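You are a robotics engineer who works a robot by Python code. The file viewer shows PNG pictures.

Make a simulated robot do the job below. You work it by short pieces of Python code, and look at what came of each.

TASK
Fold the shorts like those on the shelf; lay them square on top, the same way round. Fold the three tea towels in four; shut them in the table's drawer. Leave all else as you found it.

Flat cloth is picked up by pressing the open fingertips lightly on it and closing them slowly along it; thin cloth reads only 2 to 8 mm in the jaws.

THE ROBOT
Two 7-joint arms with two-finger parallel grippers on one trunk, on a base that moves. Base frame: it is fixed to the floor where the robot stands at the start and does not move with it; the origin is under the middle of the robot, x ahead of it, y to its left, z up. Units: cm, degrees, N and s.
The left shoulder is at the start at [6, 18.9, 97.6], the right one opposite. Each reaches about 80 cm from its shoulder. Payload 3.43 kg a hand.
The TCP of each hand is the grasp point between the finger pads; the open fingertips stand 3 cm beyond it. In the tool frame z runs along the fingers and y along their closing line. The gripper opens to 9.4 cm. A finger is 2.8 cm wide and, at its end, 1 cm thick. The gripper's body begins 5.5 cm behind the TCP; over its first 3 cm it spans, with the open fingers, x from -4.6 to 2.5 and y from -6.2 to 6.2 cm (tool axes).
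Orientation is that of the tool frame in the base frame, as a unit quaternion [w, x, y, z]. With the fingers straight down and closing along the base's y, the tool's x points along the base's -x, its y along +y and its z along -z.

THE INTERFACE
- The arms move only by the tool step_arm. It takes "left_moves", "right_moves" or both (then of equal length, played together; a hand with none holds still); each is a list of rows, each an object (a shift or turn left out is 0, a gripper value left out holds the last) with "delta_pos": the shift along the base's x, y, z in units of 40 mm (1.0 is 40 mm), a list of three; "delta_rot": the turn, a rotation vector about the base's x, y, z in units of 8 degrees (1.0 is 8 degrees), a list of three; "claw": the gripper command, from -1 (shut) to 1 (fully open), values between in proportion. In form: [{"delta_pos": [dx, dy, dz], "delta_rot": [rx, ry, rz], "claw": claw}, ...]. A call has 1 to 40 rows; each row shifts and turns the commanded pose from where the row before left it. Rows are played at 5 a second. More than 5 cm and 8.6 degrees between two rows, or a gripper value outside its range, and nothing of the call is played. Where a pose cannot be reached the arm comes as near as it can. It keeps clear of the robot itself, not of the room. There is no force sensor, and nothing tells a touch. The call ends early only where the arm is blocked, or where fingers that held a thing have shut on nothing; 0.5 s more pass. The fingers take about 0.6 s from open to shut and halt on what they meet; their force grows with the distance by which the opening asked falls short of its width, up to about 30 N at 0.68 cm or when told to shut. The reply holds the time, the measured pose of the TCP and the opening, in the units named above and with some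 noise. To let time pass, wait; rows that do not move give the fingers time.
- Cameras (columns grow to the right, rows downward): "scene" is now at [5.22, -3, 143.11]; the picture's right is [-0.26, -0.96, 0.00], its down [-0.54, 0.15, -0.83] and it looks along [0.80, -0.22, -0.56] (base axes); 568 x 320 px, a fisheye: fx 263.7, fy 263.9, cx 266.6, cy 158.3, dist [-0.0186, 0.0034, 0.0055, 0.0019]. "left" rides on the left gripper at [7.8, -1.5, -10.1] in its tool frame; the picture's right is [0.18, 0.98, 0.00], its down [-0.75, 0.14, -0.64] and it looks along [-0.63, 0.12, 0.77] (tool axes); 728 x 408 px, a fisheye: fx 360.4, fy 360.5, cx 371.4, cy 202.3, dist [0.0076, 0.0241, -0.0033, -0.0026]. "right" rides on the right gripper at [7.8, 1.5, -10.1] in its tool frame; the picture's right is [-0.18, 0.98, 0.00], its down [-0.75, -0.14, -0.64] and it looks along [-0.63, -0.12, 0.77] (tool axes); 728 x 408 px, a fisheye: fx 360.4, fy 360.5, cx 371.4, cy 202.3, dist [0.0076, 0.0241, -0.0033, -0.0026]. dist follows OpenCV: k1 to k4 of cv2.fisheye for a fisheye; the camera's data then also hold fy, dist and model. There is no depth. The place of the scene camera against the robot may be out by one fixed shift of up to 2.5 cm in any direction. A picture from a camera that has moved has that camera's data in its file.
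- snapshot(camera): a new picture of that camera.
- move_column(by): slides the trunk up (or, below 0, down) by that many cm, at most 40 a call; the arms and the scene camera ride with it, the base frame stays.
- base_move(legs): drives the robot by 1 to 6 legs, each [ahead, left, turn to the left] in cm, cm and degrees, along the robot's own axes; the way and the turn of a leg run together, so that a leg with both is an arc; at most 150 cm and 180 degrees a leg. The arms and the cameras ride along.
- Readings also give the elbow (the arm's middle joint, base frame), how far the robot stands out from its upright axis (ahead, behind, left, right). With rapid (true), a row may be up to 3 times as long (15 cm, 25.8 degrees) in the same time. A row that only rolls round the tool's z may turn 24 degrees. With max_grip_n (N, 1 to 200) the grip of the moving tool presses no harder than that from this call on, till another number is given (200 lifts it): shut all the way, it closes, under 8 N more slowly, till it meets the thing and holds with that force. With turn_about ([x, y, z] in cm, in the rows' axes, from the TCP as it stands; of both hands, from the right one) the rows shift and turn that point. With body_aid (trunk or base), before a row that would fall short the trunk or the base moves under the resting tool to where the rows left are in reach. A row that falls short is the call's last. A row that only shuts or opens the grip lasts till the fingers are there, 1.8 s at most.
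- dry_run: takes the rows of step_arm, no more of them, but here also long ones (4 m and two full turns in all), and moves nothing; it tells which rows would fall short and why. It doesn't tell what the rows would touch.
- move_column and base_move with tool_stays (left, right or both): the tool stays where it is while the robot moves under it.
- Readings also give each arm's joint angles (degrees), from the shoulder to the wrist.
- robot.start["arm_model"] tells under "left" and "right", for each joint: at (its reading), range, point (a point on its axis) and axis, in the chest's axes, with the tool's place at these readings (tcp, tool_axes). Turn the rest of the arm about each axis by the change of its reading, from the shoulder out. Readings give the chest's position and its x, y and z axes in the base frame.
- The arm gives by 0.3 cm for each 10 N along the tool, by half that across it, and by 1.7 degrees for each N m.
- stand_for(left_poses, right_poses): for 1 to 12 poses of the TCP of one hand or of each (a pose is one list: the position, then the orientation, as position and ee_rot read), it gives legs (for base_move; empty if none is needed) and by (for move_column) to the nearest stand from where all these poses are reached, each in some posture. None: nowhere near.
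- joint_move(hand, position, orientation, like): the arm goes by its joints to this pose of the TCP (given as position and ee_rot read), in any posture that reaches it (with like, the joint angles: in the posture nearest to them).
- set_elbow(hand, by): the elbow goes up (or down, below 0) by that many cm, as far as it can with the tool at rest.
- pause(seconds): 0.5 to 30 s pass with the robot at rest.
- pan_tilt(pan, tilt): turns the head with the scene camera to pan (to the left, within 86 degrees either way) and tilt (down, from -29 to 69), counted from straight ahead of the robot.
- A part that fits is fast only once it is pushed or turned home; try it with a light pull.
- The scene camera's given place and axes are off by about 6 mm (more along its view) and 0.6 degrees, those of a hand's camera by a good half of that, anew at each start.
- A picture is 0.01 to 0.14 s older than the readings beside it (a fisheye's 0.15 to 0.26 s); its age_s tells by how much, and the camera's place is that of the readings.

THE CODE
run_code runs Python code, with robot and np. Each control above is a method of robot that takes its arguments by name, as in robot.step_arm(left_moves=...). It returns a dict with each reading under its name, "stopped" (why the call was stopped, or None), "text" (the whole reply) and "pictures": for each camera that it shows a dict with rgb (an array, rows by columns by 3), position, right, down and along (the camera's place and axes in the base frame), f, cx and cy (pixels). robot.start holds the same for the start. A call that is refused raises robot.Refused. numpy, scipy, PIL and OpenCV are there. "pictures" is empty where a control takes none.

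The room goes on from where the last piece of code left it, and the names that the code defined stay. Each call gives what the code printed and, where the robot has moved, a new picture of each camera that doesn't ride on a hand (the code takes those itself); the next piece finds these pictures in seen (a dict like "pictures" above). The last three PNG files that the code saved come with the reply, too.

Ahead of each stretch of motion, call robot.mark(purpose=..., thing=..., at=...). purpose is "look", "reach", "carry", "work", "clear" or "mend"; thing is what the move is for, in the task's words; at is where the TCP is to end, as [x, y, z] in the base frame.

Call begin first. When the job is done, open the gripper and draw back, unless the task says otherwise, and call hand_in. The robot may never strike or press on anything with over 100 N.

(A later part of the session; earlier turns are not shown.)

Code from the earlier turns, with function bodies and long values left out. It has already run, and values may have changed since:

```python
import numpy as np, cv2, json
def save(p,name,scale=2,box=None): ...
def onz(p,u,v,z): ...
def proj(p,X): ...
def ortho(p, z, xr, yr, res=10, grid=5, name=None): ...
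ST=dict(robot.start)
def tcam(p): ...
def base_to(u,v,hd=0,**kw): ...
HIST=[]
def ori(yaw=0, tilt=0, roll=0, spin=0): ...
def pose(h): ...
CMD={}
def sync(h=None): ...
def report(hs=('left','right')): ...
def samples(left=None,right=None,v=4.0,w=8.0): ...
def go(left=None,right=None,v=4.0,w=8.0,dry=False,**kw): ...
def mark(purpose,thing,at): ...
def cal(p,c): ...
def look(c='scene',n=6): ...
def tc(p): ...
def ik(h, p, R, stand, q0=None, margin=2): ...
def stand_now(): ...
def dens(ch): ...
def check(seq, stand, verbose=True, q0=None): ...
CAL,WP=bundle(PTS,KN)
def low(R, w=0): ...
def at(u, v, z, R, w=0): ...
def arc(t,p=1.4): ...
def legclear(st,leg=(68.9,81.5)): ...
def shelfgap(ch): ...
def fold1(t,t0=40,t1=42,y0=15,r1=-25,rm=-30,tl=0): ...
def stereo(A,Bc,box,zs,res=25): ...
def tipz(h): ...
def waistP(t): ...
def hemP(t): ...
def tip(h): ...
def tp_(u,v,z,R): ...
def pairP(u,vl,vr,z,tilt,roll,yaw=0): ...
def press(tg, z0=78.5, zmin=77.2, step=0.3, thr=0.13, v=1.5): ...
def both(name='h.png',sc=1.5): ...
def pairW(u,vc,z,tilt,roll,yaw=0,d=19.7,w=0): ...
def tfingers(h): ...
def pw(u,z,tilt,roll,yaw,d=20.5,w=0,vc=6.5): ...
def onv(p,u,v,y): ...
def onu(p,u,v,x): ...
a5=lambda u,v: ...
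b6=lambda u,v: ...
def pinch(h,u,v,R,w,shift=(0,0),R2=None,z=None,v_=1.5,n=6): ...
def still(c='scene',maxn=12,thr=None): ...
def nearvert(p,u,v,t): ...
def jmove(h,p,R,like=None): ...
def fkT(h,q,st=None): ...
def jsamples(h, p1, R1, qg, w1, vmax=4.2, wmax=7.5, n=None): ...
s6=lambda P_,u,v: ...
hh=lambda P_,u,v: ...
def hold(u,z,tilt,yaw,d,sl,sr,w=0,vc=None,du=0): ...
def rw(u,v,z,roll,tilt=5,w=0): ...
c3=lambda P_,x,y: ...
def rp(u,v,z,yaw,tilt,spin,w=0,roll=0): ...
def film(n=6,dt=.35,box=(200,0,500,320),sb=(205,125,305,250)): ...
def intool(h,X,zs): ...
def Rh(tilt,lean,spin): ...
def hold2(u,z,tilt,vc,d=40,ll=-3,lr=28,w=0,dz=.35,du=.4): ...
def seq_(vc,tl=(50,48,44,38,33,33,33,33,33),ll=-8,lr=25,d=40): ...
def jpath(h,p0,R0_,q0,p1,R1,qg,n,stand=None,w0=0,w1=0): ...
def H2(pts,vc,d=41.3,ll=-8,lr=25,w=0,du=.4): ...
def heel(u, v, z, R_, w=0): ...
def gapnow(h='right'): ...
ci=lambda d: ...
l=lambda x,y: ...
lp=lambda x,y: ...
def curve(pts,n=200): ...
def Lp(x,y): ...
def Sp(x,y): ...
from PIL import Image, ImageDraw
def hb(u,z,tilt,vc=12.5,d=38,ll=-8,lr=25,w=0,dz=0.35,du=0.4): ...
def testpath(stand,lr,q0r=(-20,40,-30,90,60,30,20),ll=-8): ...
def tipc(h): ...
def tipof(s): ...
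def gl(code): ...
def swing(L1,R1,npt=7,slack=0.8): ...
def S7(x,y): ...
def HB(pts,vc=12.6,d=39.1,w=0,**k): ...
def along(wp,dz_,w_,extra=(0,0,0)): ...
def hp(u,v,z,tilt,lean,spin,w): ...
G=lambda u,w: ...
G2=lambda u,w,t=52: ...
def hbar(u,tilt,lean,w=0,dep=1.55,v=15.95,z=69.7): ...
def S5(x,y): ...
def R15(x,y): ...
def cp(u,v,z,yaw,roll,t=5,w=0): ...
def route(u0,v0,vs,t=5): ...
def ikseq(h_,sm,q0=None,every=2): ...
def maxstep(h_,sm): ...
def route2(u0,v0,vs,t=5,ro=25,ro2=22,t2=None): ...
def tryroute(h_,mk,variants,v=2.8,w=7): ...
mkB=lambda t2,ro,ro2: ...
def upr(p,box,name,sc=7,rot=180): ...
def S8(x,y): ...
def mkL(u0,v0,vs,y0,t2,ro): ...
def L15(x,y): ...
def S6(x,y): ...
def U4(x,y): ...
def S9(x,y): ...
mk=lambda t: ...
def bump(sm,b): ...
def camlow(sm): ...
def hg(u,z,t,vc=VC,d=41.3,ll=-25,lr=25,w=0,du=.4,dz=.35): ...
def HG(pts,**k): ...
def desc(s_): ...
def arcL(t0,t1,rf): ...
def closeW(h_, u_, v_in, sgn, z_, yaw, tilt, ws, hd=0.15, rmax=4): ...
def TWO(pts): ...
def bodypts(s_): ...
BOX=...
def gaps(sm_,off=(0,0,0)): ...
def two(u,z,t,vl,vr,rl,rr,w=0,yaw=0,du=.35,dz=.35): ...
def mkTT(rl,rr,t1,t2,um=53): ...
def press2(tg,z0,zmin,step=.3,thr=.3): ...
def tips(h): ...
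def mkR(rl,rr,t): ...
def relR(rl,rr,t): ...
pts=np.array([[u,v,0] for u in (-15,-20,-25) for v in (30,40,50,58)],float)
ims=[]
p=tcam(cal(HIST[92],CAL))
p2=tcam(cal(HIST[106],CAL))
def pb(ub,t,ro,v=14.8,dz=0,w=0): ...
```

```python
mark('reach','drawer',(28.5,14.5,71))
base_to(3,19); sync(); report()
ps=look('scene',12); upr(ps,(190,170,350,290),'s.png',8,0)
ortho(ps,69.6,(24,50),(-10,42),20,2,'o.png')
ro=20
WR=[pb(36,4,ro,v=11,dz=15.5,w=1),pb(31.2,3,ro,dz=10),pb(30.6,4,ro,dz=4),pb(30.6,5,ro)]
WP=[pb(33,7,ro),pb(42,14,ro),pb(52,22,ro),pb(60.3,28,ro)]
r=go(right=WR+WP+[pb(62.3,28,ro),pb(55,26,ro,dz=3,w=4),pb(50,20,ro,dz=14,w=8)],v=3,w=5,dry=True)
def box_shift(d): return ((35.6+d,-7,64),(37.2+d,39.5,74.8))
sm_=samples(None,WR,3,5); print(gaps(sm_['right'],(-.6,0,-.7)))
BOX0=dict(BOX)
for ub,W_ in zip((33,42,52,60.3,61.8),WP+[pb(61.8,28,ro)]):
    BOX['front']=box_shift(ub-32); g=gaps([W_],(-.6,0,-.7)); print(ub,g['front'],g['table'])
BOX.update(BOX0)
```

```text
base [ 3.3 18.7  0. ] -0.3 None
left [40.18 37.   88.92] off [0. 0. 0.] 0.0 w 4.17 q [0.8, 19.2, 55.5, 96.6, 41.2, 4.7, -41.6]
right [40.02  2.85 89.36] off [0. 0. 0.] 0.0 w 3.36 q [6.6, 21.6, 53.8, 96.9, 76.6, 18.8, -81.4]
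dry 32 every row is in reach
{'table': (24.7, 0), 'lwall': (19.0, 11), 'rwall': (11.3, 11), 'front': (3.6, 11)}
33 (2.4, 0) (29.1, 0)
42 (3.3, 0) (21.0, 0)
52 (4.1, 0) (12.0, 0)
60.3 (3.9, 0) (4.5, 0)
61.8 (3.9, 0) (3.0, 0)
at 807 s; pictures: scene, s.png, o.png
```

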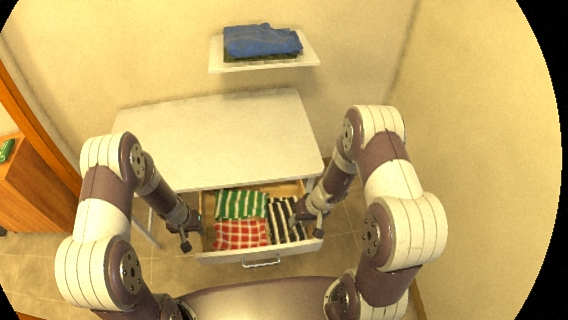

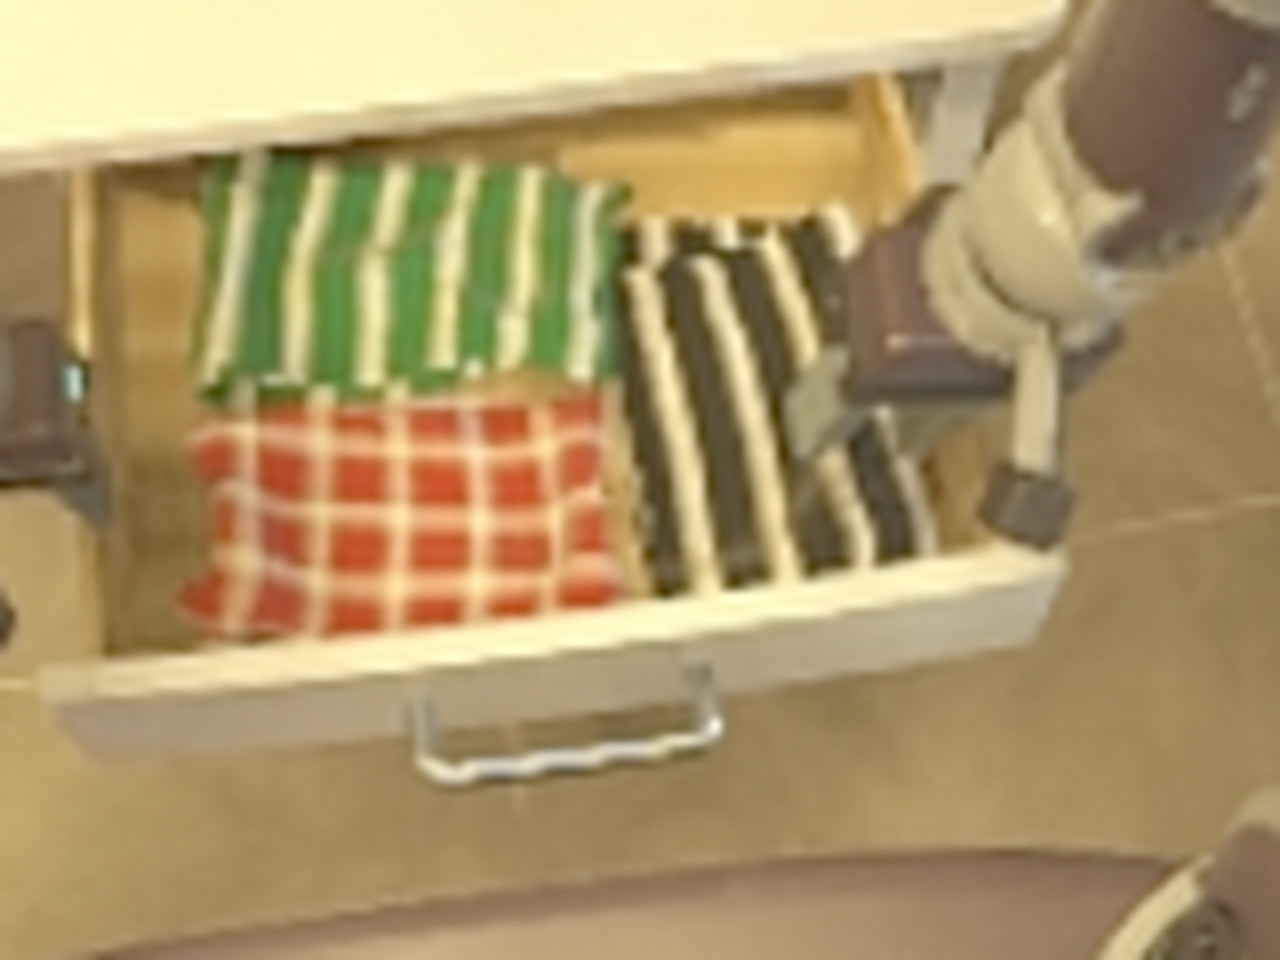

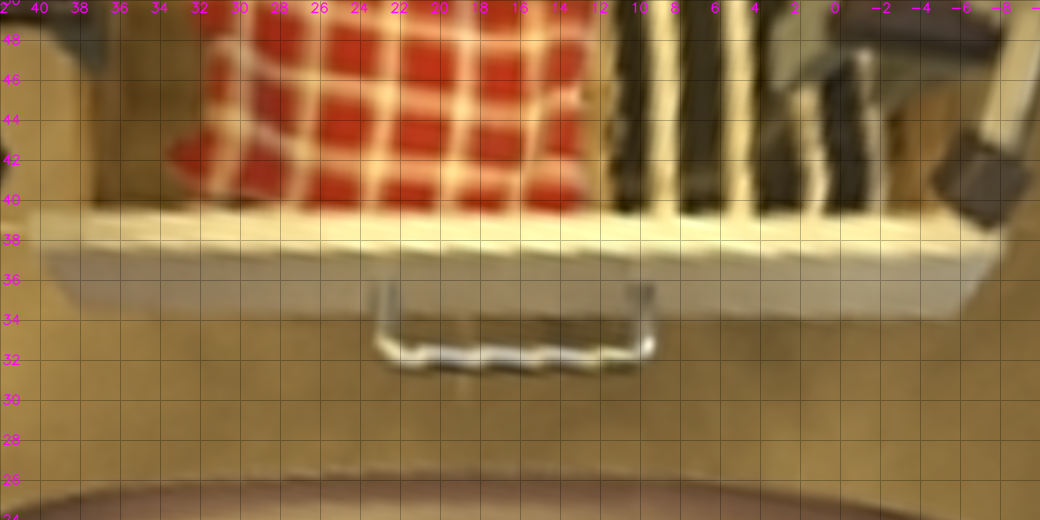

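```python
go(right=WR,v=3.5,w=6)
pr=look('right'); save(pr,'r0.png',2)
mark('work','drawer',(60,14.5,70.5))
go(right=[pb(33,7,ro)+(.9,),pb(36,9,ro)+(1.5,),pb(42,14,ro),pb(52,22,ro),pb(57,26,ro),pb(60.0,28,ro)+(1.2,)],v=2.2,w=5)
pr=look('right'); save(pr,'r.png',2)
ps=look('scene',12); upr(ps,(190,150,350,270),'s.png',8,0)
```

```text
right [28.39 14.41 70.89] off [-0.1  -0.01  0.04] 0.2 w 0.0 q [-23.0, 47.4, 82.9, 62.9, 146.3, 30.6, -124.6]
right [57.2  14.61 69.8 ] off [-0.42 -0.12 -0.2 ] 0.8 w 0.0 q [-12.5, 77.1, 47.6, 34.3, 132.2, 15.4, -113.0]
at 813 s; pictures: scene, r0.png, r.png, s.png
```

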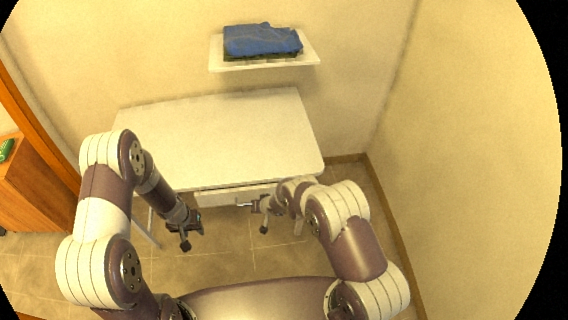

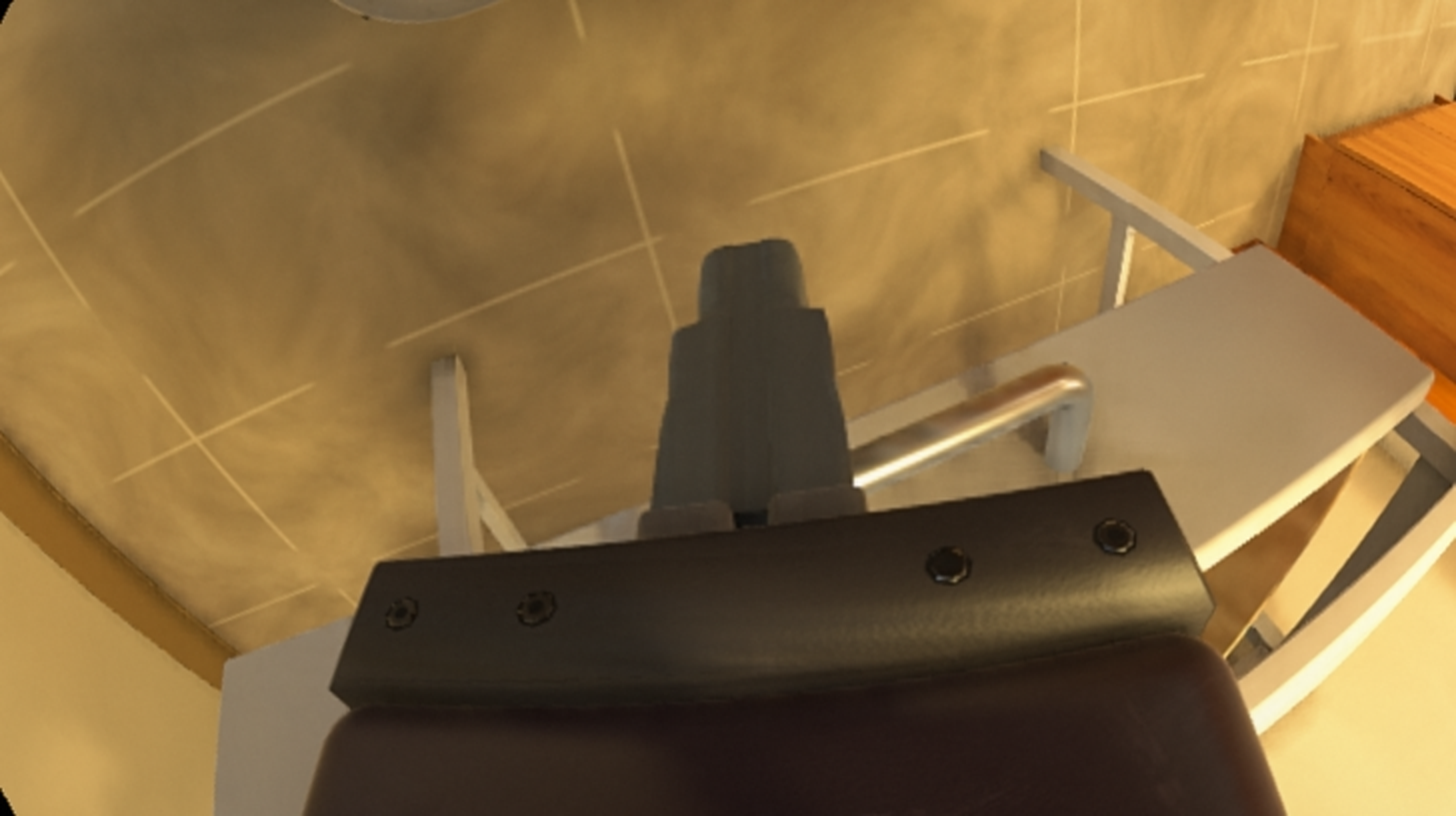

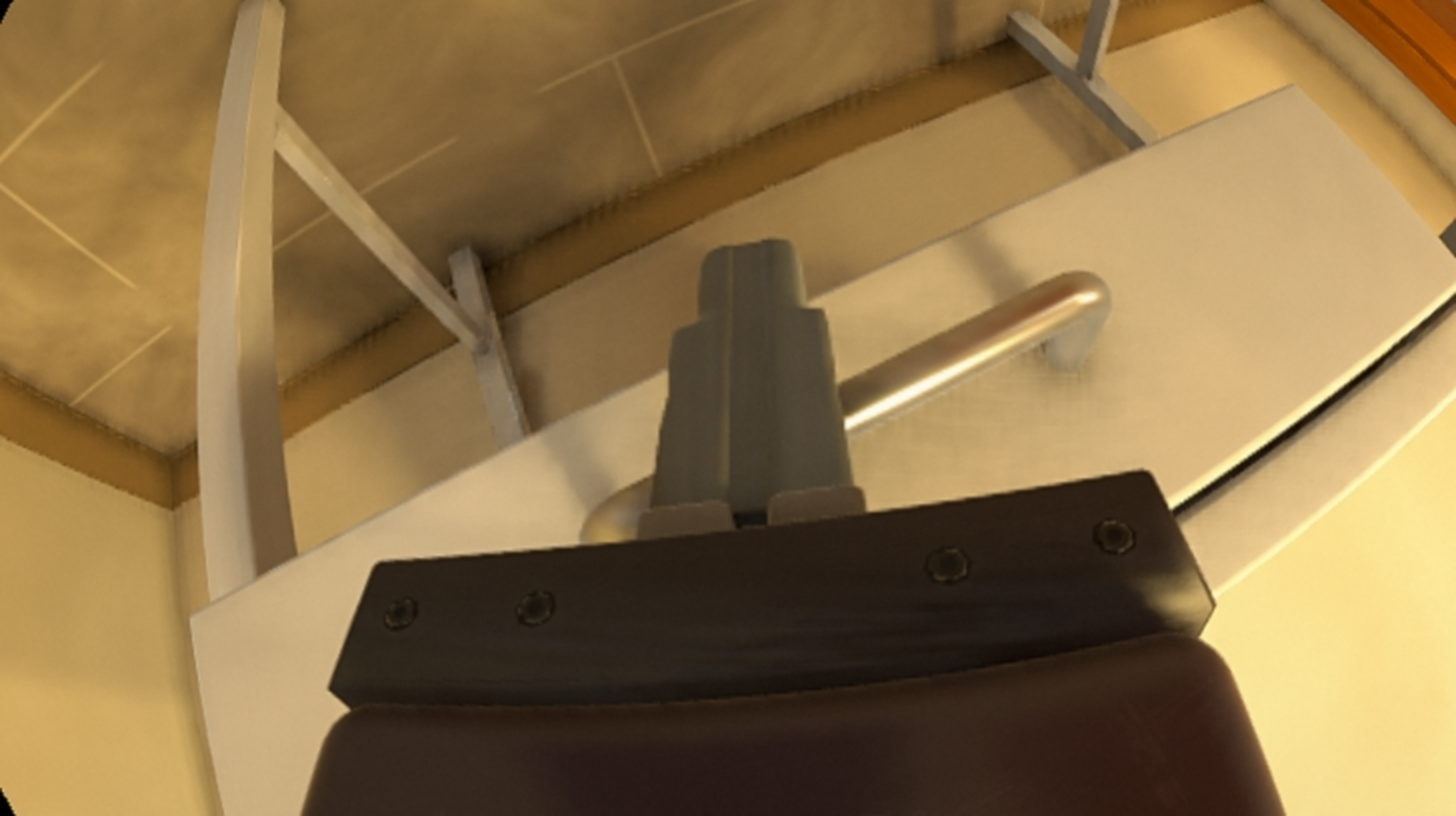

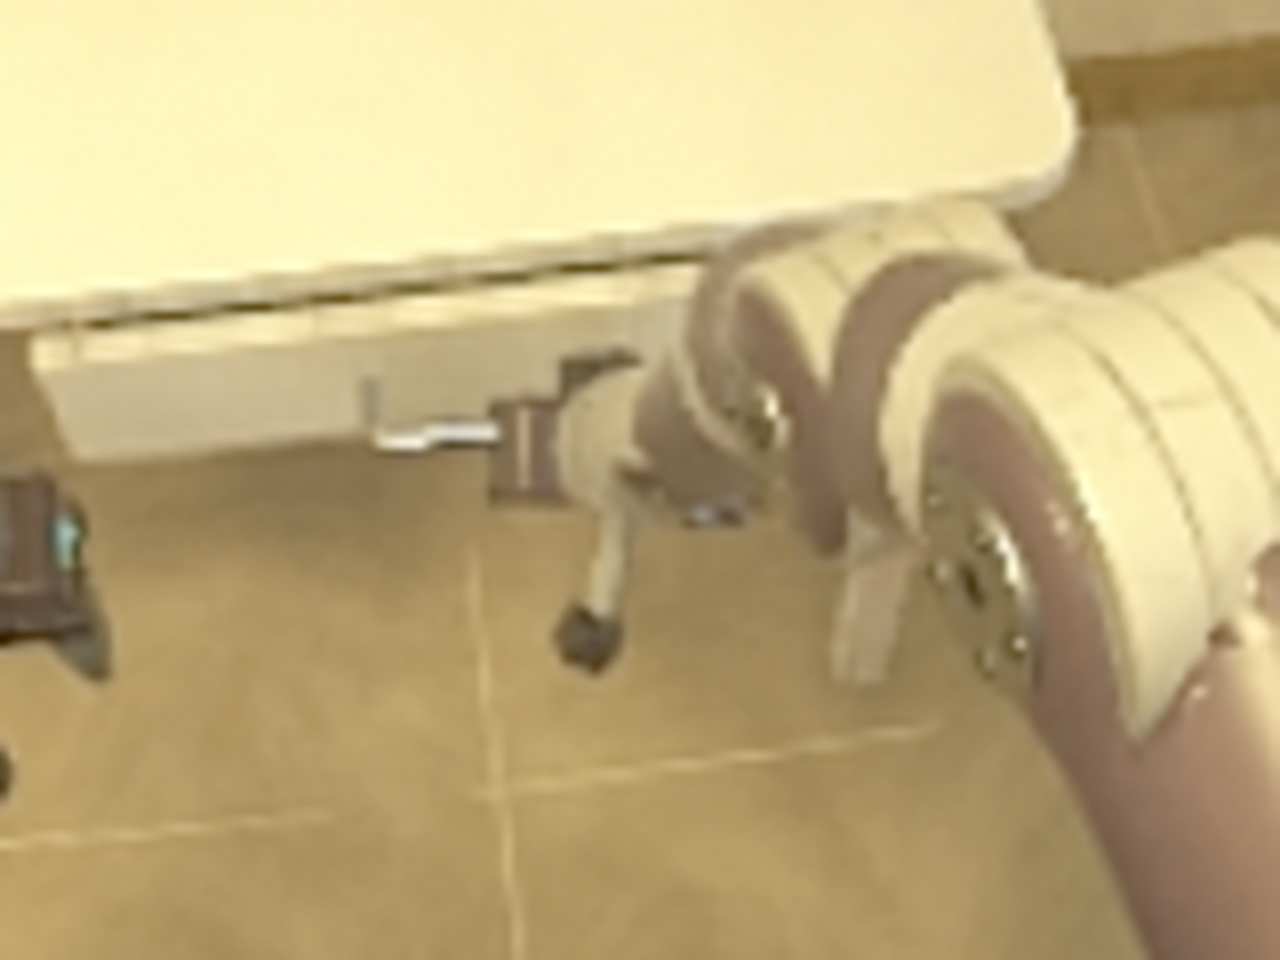

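```python
go(right=[pb(61.4,28.5,ro)+(.8,)],quiet=True)
ub=61.4; last=pose('right')[0][0]; print(ub,round(last,2),(pose('right')[0]-CMD['right'][0]).round(2))
for k in range(10):
    ub+=.5; go(right=[pb(ub,29,ro)+(.8,)],quiet=True)
    now=pose('right')[0][0]; off=pose('right')[0]-CMD['right'][0]
    print(round(ub,1),round(now,2),off.round(2),gaps([pb(ub,29,ro)],(-.6,0,-.7))['table'])
    if off[0]<-.72: break
    last=now
pr=look('right'); save(pr,'r.png',2)
ps=look('scene',12); upr(ps,(190,150,350,270),'s.png',8,0)
```

```text
61.4 58.6 [-0.42 -0.13 -0.19]
61.9 59.05 [-0.47 -0.14 -0.21] (3.0, 0)
62.4 59.58 [-0.44 -0.13 -0.21] (2.5, 0)
62.9 59.66 [-0.86 -0.11 -0.22] (2.0, 0)
at 816 s; pictures: scene, r.png, s.png
```

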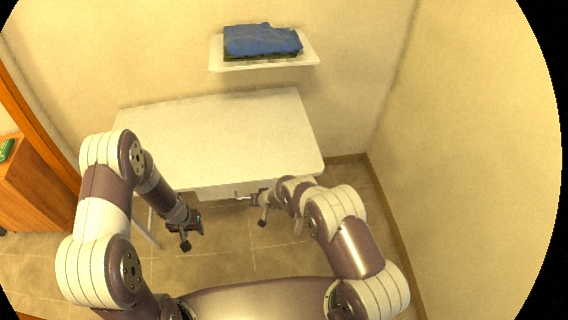

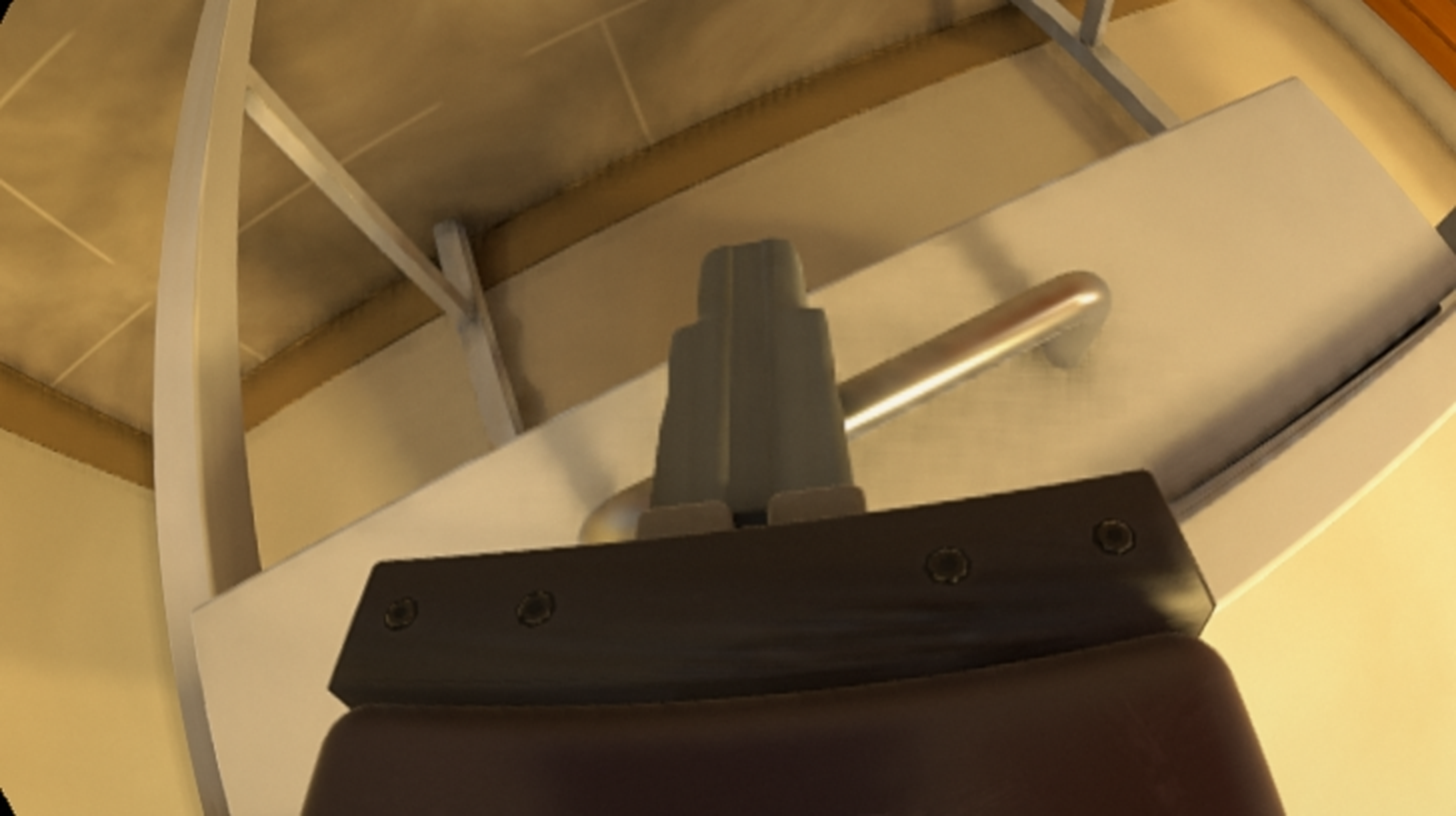

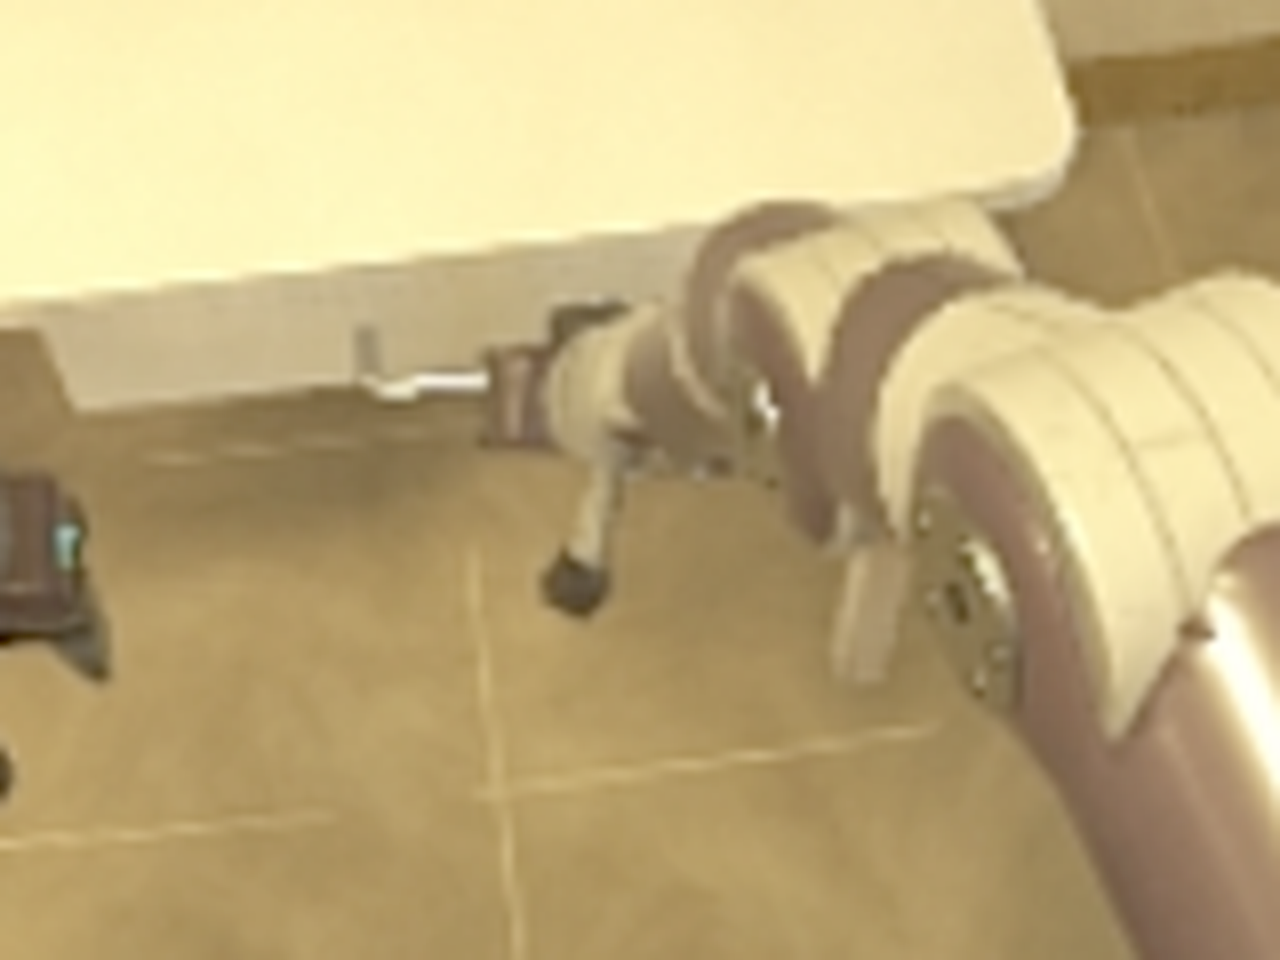

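```python
mark('clear','drawer',(42,4,86))
WR=[pb(58,27,ro),pb(52,20,ro,v=12,dz=5,w=5),cp(42,3,84,0,18,8,9.3)]
WL=[(None,None,5),(None,None,7),(None,None,9.3)]
r=go(left=WL,right=WR,v=3.5,w=6,dry=True)
if 'every row' in r['text']: go(left=WL,right=WR,v=3.5,w=6)
ps=look('scene',12); save(ps,'s.png',2.5)
a=ortho(ps,69.6,(52,72),(-14,46),20,2)
sc=[(i,e) for i,e in enumerate(HIST) if e['cam']=='scene']
ims=[a]
for i,e in sc[:3]:
    ims.append(ortho(tcam(cal(e,CAL)),69.6,(52,72),(-14,46),20,2)); print(i,e['st']['robot x, y, heading'],e['st']['head pan, tilt'])
Image.fromarray(np.concatenate(ims[:3],0)).save('o.png')
```

```text
dry 10 every row is in reach
left [40.15 36.93 88.96] off [-0.03 -0.07  0.04] 0.3 w 9.28 q [0.6, 20.3, 55.0, 96.6, 41.4, 4.3, -41.7]
right [41.55  2.09 86.87] off [-0.04  0.01  0.04] 0.5 w 9.34 q [7.9, 30.9, 49.5, 95.8, 97.2, 19.1, -103.6]
0 [44.17, 37.43, -9.6] [-8.1, 52.0]
4 [44.17, 37.43, -9.6] [-8.1, 52.0]
7 [49.3, 53.09, -10.8] [-8.1, 52.0]
at 818 s; pictures: scene, s.png, o.png
```

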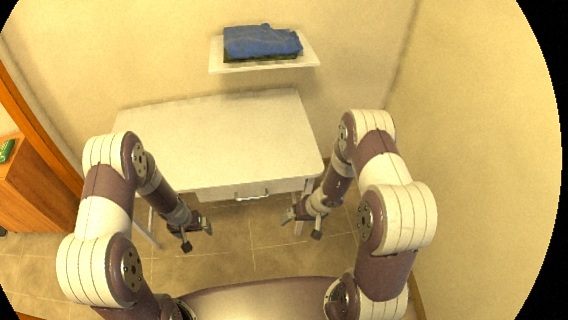

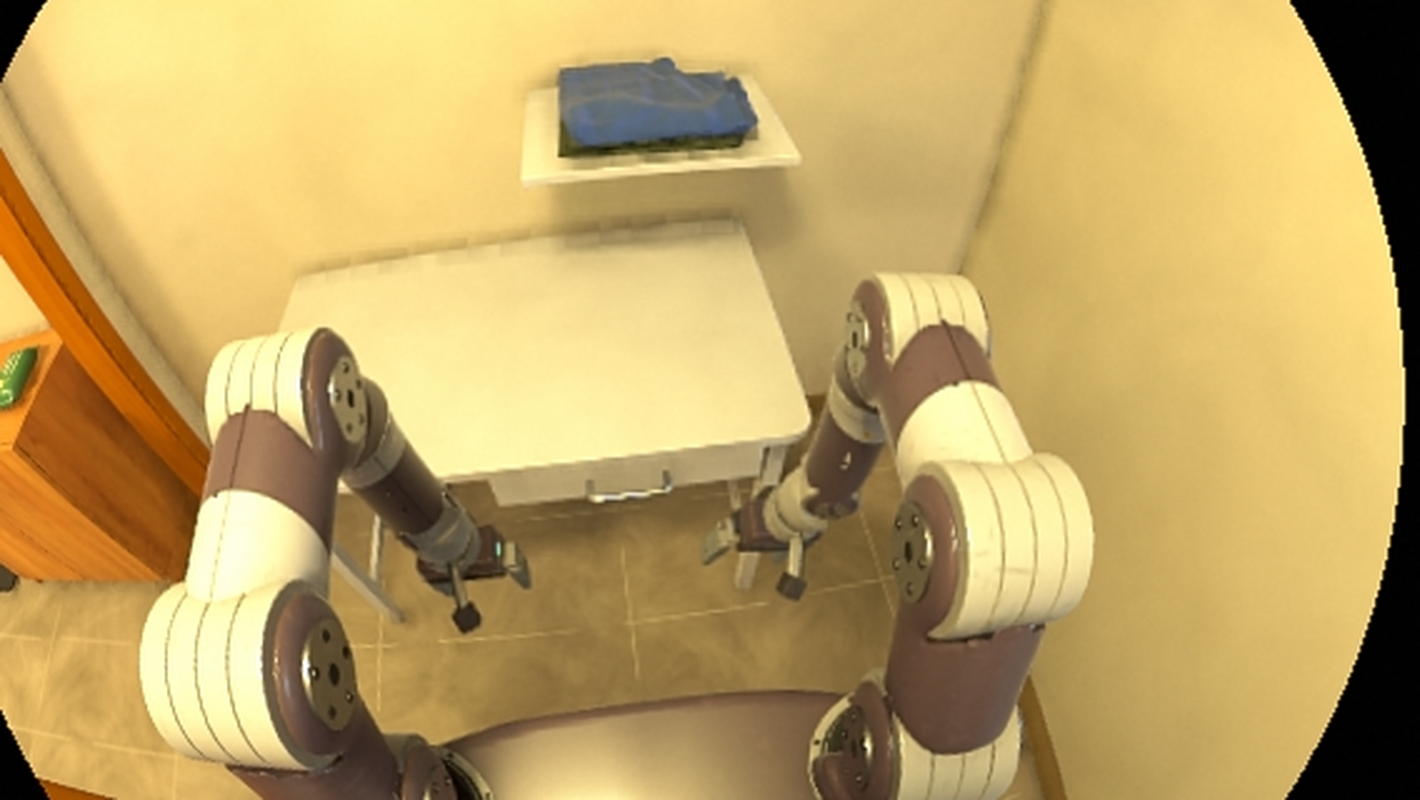

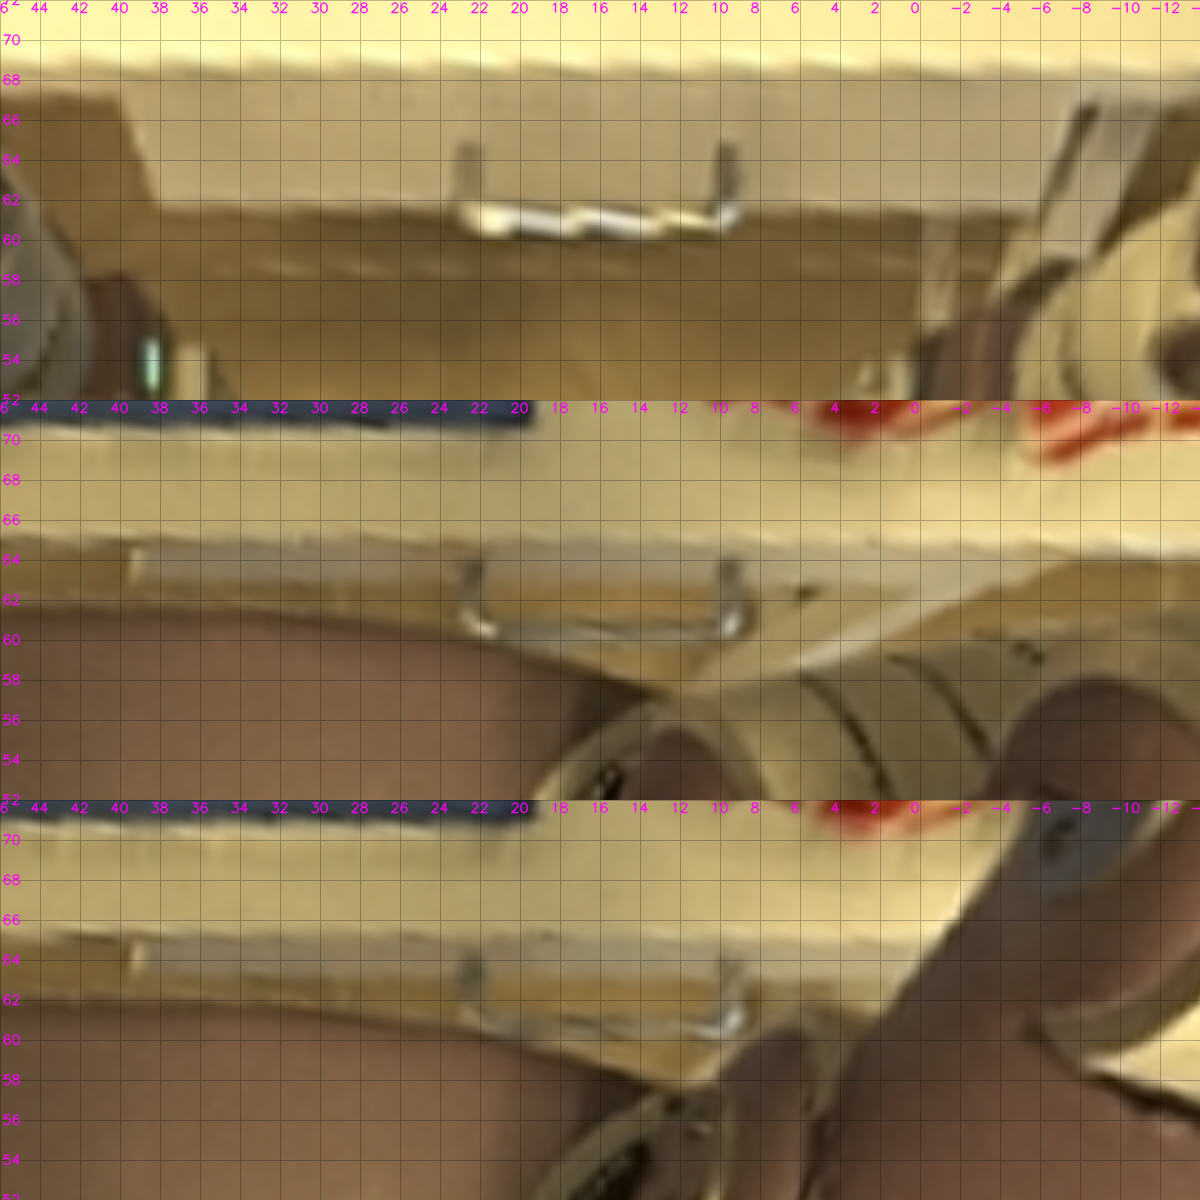

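```python
ps=look('scene',16); upr(ps,(200,12,330,82),'s.png',10,0)
ortho(ps,119,(86,124),(-18,30),20,5,'o.png')
```

```text
at 818 s; pictures: s.png, o.png
```

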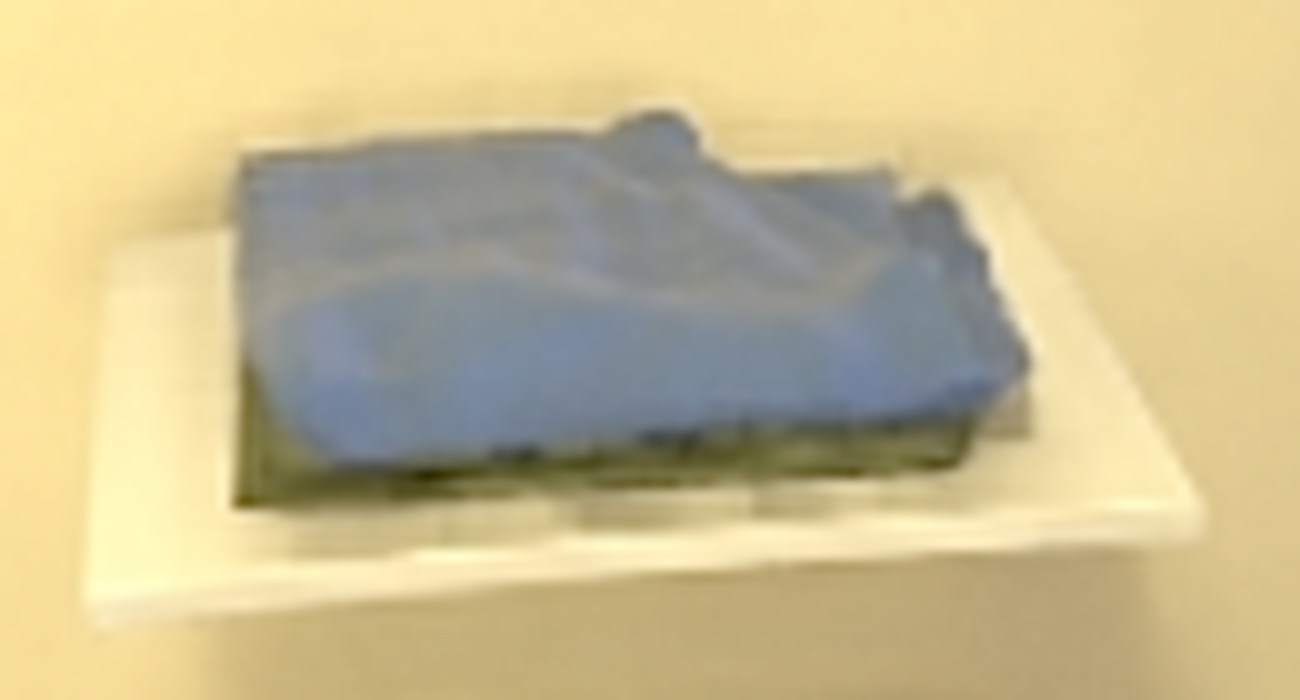

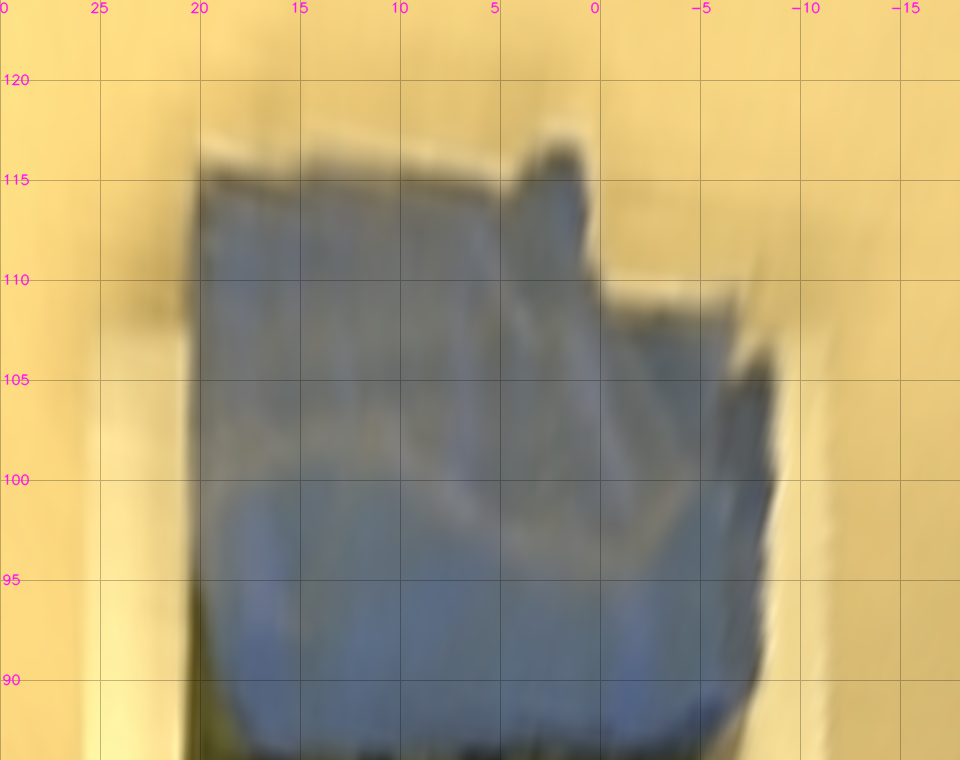

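Request:
hand_in()

```text
Handed in.
```

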